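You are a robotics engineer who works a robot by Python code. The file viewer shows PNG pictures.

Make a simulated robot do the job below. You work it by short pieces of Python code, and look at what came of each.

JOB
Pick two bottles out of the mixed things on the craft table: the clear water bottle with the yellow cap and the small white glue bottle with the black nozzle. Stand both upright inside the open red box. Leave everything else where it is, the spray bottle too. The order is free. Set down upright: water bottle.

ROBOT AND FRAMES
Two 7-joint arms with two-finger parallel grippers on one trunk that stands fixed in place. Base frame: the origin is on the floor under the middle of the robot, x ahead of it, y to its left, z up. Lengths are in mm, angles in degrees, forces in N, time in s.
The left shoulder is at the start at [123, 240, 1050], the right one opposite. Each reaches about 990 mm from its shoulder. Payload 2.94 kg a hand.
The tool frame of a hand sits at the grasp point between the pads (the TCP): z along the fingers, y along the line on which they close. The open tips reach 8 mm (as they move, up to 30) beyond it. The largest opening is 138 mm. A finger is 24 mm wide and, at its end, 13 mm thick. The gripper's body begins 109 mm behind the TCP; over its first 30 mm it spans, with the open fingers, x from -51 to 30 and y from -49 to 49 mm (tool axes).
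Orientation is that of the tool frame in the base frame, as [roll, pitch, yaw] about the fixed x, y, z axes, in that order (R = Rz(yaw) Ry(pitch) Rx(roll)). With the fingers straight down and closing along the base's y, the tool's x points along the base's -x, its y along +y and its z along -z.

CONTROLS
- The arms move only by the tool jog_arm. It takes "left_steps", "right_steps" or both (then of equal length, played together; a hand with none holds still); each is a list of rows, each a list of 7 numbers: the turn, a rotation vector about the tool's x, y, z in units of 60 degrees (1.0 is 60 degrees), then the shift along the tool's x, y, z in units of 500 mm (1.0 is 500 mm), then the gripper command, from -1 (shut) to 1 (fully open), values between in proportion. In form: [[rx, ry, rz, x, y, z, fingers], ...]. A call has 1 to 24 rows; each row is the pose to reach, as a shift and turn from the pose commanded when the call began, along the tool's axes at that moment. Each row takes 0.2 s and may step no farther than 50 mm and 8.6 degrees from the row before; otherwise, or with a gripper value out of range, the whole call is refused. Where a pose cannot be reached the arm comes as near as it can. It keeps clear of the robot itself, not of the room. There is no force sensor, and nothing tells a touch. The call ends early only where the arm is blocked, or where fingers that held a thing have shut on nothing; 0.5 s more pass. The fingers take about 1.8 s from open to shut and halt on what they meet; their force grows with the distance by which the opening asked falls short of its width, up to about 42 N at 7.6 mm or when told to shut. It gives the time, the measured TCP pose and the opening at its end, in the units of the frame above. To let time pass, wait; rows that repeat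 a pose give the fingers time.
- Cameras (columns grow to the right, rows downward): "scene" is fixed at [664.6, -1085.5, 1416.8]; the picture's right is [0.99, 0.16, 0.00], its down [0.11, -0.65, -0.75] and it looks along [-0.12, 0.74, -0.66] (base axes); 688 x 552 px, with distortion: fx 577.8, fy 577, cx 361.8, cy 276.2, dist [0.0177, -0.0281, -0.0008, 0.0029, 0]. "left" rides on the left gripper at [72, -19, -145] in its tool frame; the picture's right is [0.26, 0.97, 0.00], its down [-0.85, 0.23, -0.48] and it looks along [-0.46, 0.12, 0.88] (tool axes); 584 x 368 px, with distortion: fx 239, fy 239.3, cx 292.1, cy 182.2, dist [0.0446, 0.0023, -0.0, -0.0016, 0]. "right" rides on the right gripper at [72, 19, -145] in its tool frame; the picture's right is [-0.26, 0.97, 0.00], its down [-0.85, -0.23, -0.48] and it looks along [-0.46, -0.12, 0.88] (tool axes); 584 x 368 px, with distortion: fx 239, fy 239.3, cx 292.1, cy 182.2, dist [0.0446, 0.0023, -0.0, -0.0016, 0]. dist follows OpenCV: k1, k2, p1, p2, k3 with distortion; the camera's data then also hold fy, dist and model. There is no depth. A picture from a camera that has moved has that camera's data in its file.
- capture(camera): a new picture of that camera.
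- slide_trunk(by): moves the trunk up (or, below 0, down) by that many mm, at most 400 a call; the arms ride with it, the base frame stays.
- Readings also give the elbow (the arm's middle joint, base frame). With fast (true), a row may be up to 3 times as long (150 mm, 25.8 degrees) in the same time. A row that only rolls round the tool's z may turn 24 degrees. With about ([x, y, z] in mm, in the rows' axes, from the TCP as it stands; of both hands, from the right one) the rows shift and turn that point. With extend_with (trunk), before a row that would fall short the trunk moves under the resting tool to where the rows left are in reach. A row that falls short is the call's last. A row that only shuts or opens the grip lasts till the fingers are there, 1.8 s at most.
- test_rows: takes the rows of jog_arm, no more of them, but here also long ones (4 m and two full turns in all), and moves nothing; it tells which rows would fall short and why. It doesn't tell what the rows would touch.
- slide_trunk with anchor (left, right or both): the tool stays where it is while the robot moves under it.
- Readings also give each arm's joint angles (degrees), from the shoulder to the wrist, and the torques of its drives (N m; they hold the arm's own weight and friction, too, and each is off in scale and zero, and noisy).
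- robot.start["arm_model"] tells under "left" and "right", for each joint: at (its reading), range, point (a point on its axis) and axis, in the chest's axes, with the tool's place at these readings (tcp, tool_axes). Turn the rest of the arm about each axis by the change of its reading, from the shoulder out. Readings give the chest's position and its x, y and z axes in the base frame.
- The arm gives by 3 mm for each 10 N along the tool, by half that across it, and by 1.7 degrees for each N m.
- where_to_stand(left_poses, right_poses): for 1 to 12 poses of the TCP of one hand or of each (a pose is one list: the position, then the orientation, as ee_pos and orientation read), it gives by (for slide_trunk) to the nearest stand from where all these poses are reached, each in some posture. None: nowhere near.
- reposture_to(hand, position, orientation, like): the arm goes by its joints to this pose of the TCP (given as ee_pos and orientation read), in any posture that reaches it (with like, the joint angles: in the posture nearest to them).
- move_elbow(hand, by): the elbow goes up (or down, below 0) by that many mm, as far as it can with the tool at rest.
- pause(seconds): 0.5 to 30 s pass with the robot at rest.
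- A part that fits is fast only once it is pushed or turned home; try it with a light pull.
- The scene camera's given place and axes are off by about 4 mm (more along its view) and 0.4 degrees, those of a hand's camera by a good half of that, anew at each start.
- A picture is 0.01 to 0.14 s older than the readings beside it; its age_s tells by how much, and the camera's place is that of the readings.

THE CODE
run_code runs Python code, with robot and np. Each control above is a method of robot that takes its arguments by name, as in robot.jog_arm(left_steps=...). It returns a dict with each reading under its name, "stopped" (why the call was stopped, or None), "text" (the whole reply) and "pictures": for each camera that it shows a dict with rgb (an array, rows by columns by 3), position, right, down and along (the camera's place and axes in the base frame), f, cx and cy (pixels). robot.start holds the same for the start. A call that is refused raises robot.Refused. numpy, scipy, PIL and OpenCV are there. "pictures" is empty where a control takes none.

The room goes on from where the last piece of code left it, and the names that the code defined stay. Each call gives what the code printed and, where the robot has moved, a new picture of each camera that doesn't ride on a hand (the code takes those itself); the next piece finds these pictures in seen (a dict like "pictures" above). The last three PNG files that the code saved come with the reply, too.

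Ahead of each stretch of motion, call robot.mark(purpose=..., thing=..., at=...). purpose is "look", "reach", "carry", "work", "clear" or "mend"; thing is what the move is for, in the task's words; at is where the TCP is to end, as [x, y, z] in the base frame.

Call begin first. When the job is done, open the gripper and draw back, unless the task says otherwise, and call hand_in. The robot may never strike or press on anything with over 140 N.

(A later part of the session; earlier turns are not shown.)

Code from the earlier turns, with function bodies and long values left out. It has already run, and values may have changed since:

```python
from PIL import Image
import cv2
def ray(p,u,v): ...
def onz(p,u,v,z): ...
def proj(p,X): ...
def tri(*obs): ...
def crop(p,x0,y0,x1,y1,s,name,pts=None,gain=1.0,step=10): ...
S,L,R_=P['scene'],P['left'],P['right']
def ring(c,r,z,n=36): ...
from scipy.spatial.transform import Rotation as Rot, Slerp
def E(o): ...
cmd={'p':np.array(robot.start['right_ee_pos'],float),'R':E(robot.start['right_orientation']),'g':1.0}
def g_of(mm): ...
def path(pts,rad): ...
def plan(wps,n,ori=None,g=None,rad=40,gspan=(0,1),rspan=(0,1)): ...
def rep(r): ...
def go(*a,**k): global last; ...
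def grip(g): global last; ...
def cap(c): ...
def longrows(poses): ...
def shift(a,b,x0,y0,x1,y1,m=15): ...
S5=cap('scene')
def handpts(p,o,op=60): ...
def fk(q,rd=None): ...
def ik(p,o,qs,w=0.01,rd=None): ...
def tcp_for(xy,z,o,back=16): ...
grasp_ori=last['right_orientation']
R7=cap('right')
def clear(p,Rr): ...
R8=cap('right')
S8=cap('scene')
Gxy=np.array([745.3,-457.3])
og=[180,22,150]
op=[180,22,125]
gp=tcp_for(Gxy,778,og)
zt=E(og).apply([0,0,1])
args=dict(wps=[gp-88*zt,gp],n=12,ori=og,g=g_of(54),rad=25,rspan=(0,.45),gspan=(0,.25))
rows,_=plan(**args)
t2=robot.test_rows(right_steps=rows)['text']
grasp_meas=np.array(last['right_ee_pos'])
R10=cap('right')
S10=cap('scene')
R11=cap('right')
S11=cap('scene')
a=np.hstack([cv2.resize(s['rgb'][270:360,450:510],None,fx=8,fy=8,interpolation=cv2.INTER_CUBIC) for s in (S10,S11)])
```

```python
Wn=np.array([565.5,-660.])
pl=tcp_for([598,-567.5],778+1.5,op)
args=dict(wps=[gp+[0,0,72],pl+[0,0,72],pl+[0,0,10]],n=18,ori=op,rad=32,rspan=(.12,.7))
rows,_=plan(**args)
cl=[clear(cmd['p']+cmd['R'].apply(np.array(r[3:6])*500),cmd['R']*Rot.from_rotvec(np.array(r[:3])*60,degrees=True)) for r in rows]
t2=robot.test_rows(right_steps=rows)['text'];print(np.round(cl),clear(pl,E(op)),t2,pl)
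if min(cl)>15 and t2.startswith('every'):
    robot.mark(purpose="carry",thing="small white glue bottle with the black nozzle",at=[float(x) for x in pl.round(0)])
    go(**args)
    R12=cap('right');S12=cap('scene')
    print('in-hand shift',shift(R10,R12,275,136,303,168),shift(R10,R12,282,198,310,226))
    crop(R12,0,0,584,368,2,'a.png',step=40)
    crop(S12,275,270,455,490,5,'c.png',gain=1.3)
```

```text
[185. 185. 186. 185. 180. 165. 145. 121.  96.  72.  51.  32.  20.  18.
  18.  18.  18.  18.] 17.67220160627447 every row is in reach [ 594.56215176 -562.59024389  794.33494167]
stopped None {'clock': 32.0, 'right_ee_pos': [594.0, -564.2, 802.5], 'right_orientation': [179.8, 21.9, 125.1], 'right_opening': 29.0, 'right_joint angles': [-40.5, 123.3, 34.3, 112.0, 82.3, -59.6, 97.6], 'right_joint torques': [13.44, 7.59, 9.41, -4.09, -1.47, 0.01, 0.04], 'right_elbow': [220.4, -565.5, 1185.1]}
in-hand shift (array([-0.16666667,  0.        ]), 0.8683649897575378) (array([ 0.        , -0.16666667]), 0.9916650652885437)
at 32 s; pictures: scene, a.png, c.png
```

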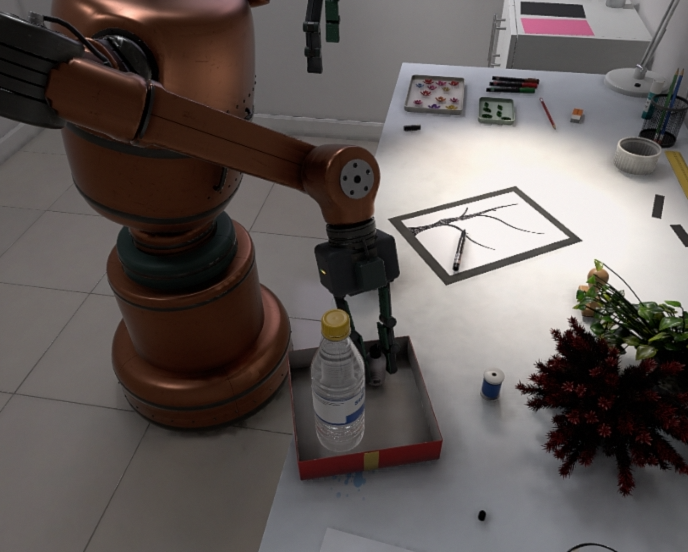

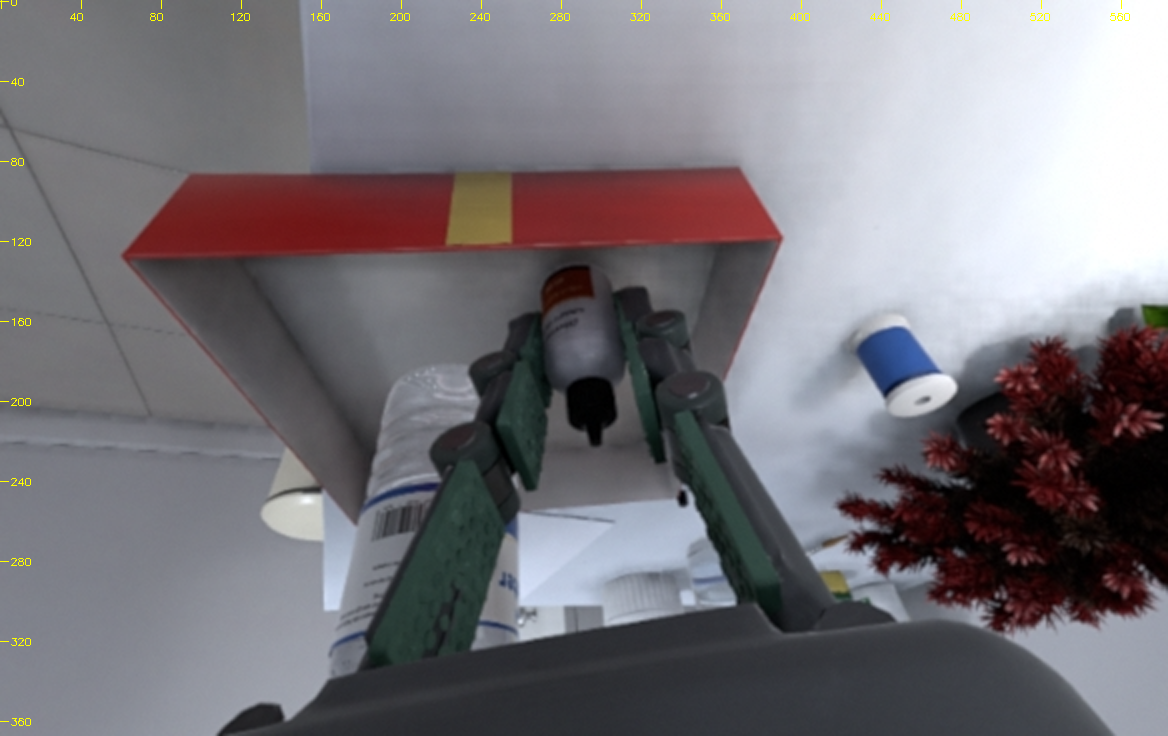

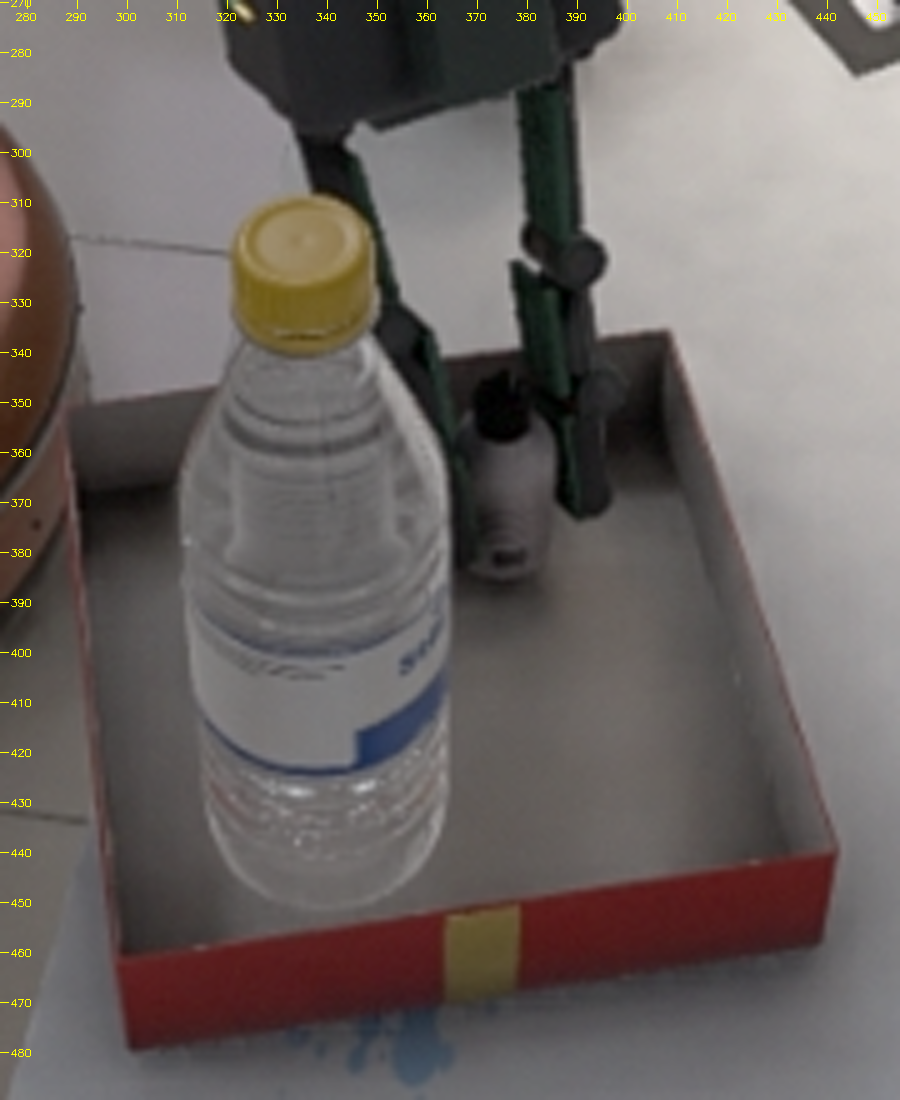

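```python
go([pl+[0,0,-0.3]],4)
R13=cap('right');S13=cap('scene')
print('in-hand shift',shift(R12,R13,275,136,303,168),shift(R12,R13,282,198,310,226))
robot.mark(purpose="clear",thing="small white glue bottle with the black nozzle",at=[535,-478,985])
grip(g_of(44))
R14=cap('right');S14=cap('scene')
print('release shift',shift(R13,R14,275,136,303,168),shift(R13,R14,282,198,310,226))
crop(R14,140,70,440,300,3,'a.png',step=40)
crop(S14,275,270,455,490,5,'c.png',gain=1.3)
```

```text
stopped None {'clock': 33.3, 'right_ee_pos': [595.2, -564.3, 795.6], 'right_orientation': [179.9, 22.1, 125.2], 'right_opening': 29.0, 'right_joint angles': [-41.4, 124.0, 33.8, 111.8, 81.7, -58.4, 98.2], 'right_joint torques': [9.97, 6.82, 6.99, -2.62, -0.39, 0.5, 0.07], 'right_elbow': [222.2, -559.0, 1183.6]}
in-hand shift (array([0., 0.]), 0.9869337677955627) (array([0., 0.]), 0.9953030943870544)
stopped None {'clock': 34.3, 'right_ee_pos': [594.9, -564.1, 791.9], 'right_orientation': [179.9, 22.1, 125.3], 'right_opening': 44.0, 'right_joint angles': [-41.7, 124.0, 33.6, 112.0, 81.2, -58.0, 98.7], 'right_joint torques': [14.31, 6.23, 9.46, -4.32, -1.28, -0.07, -0.02], 'right_elbow': [222.2, -559.0, 1183.6]}
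release shift (array([2.16666667, 4.16666667]), 0.976469874382019) (array([2.16666667, 5.66666667]), 0.9926199913024902)
at 34 s; pictures: scene, a.png, c.png
```

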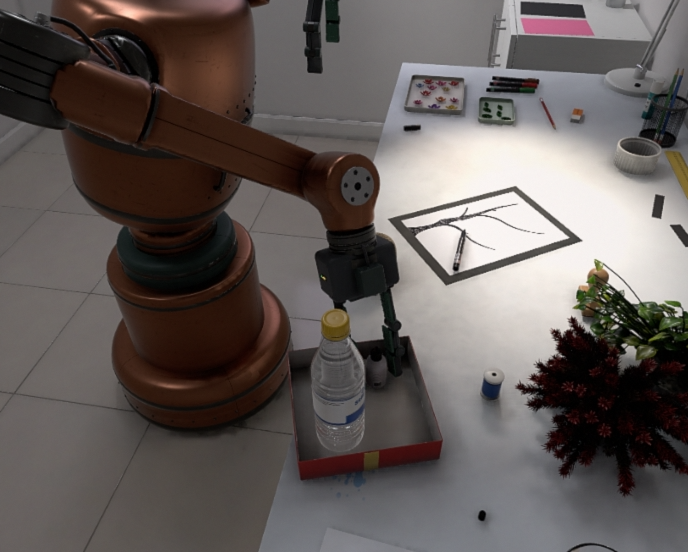

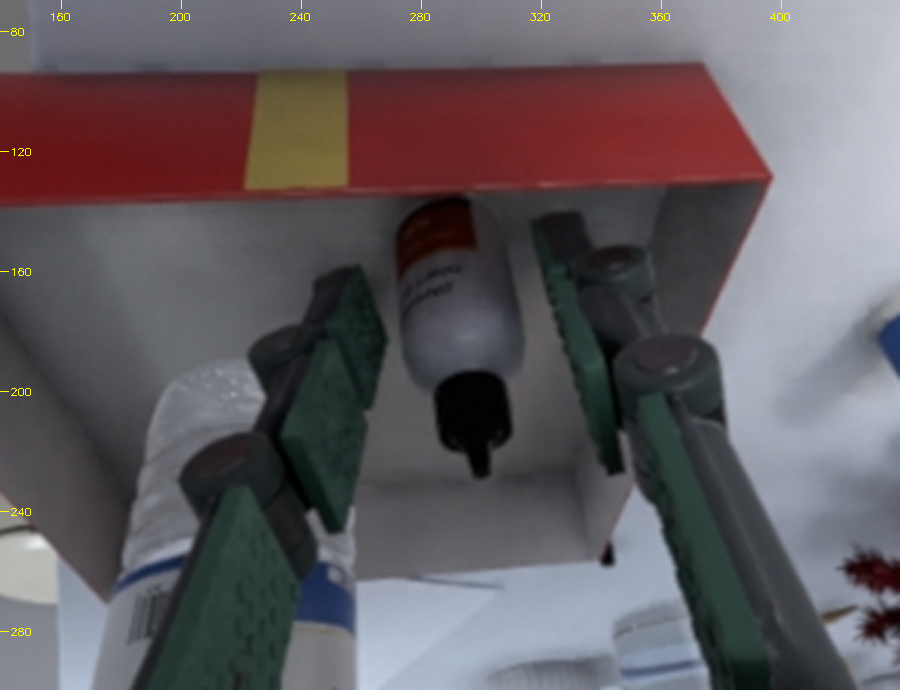

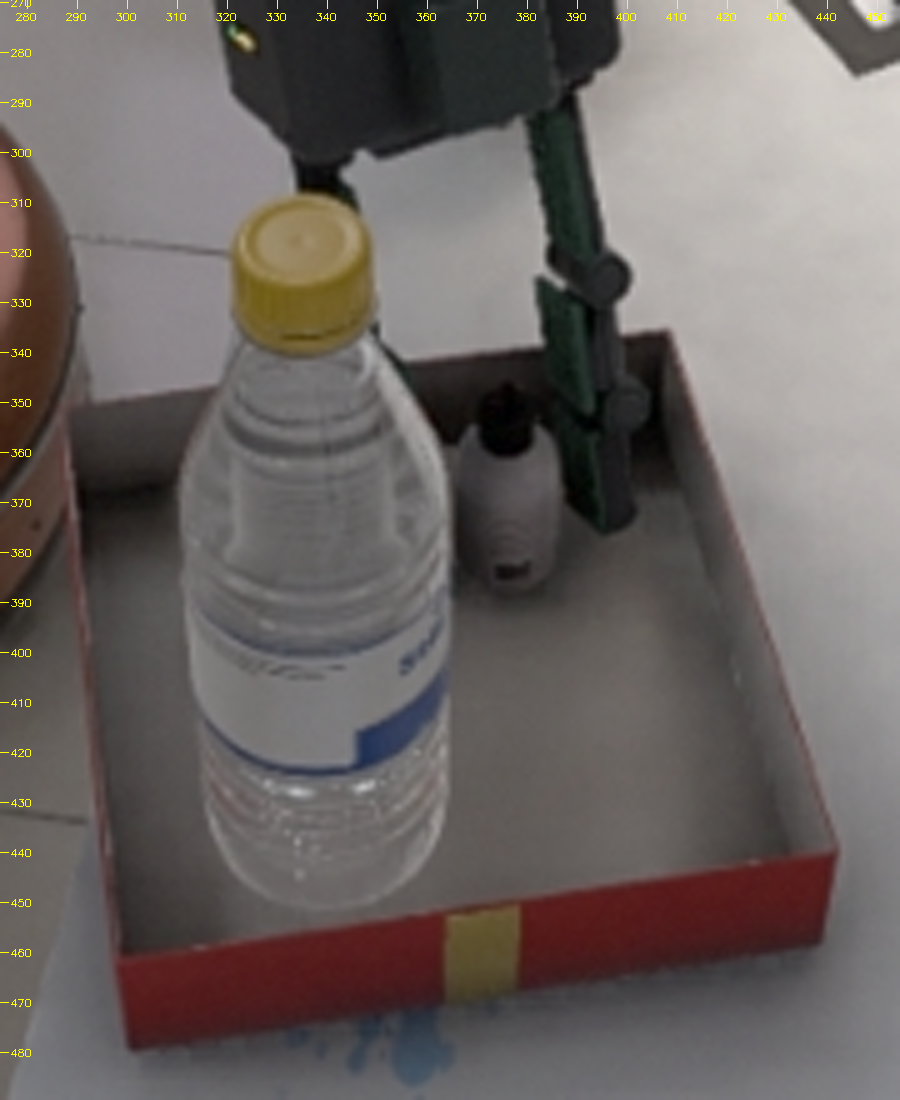

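```python
zt=E(op).apply([0,0,1]);end=cmd['p']-225*zt
args=dict(wps=[end],n=12,g=1.0,gspan=(.5,1))
rows,_=plan(**args);t2=robot.test_rows(right_steps=rows)['text'];print(t2,end)
if t2.startswith('every'):
    robot.mark(purpose="clear",thing="small white glue bottle with the black nozzle",at=[float(x) for x in end.round(0)])
    go(**args)
    R15=cap('right');S15=cap('scene')
    crop(R15,0,0,584,368,2,'a.png',step=40)
    crop(S15,275,270,455,490,5,'c.png',gain=1.3)
    for n,b in dict(box=(400,435,448,470),spool=(478,362,508,402),twine=(350,262,400,292),pen=(450,228,472,272),plant=(515,330,640,480),stamp=(572,258,615,320)).items(): print(n,shift(S,S15,*b))
```

```text
every row is in reach [ 546.21741091 -493.54679861 1002.65130895]
stopped None {'clock': 37.2, 'right_ee_pos': [545.1, -496.4, 1002.6], 'right_orientation': [179.9, 22.0, 125.0], 'right_opening': 138.1, 'right_joint angles': [-14.3, 116.5, 45.2, 118.6, 97.5, -93.2, 95.2], 'right_joint torques': [11.37, 13.2, 10.13, -5.35, -1.48, -0.11, 0.02], 'right_elbow': [174.0, -577.3, 1192.6]}
box (array([-0.16666667, -0.16666667]), 0.9811583161354065)
spool (array([0., 0.]), 0.9601219296455383)
twine (array([ 0.        , -0.33333333]), 0.9959473609924316)
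pen (array([0., 0.]), 0.9753218293190002)
plant (array([0., 0.]), 0.999594509601593)
stamp (array([0., 0.]), 0.9996975064277649)
at 37 s; pictures: scene, a.png, c.png
```

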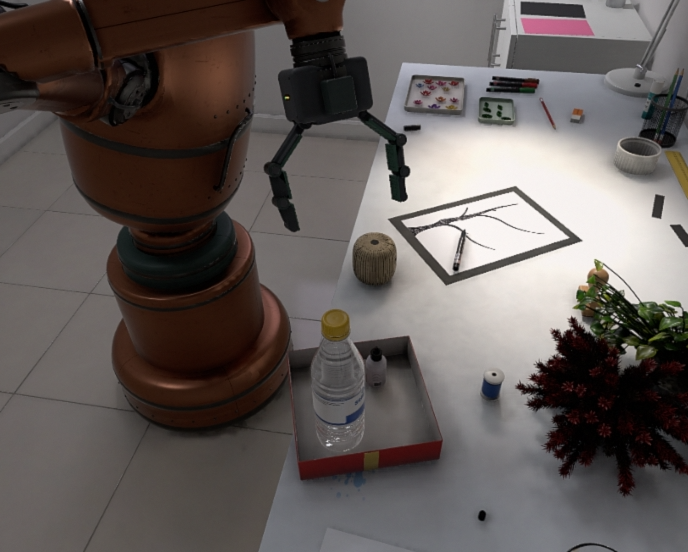

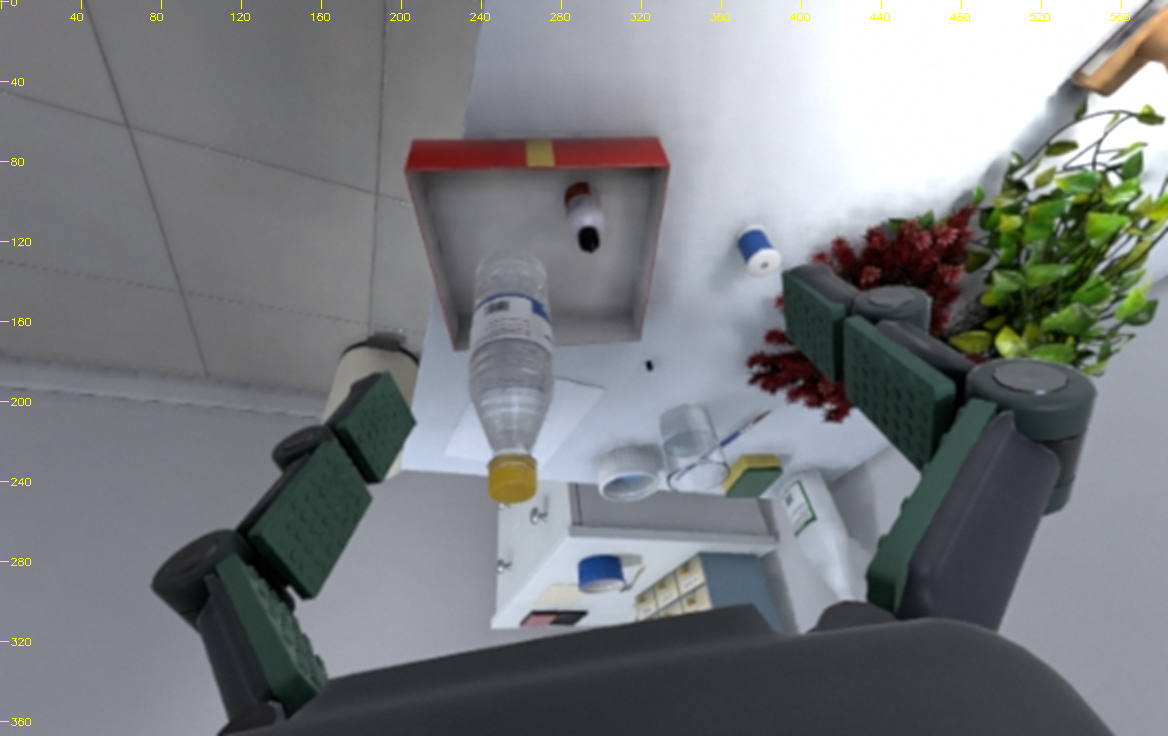

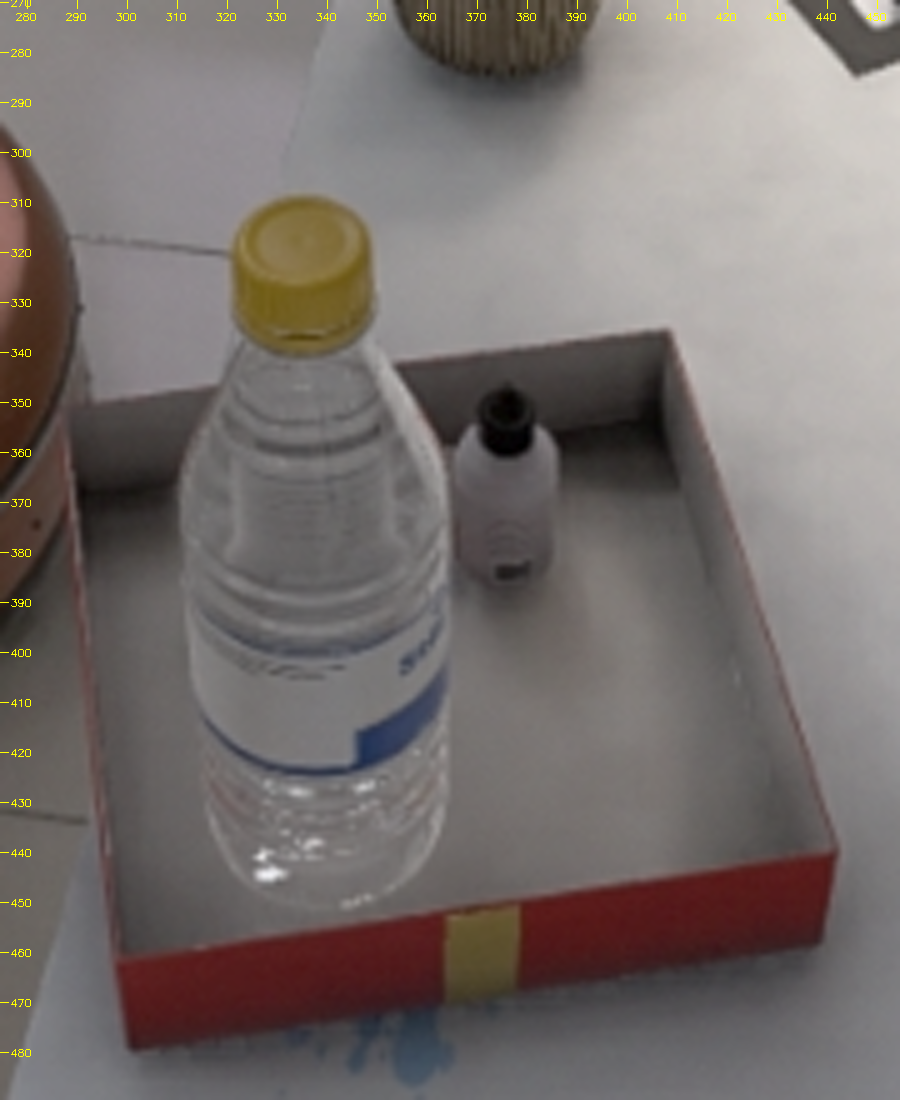

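Request:
hand_in()

```text
Handed in.
```

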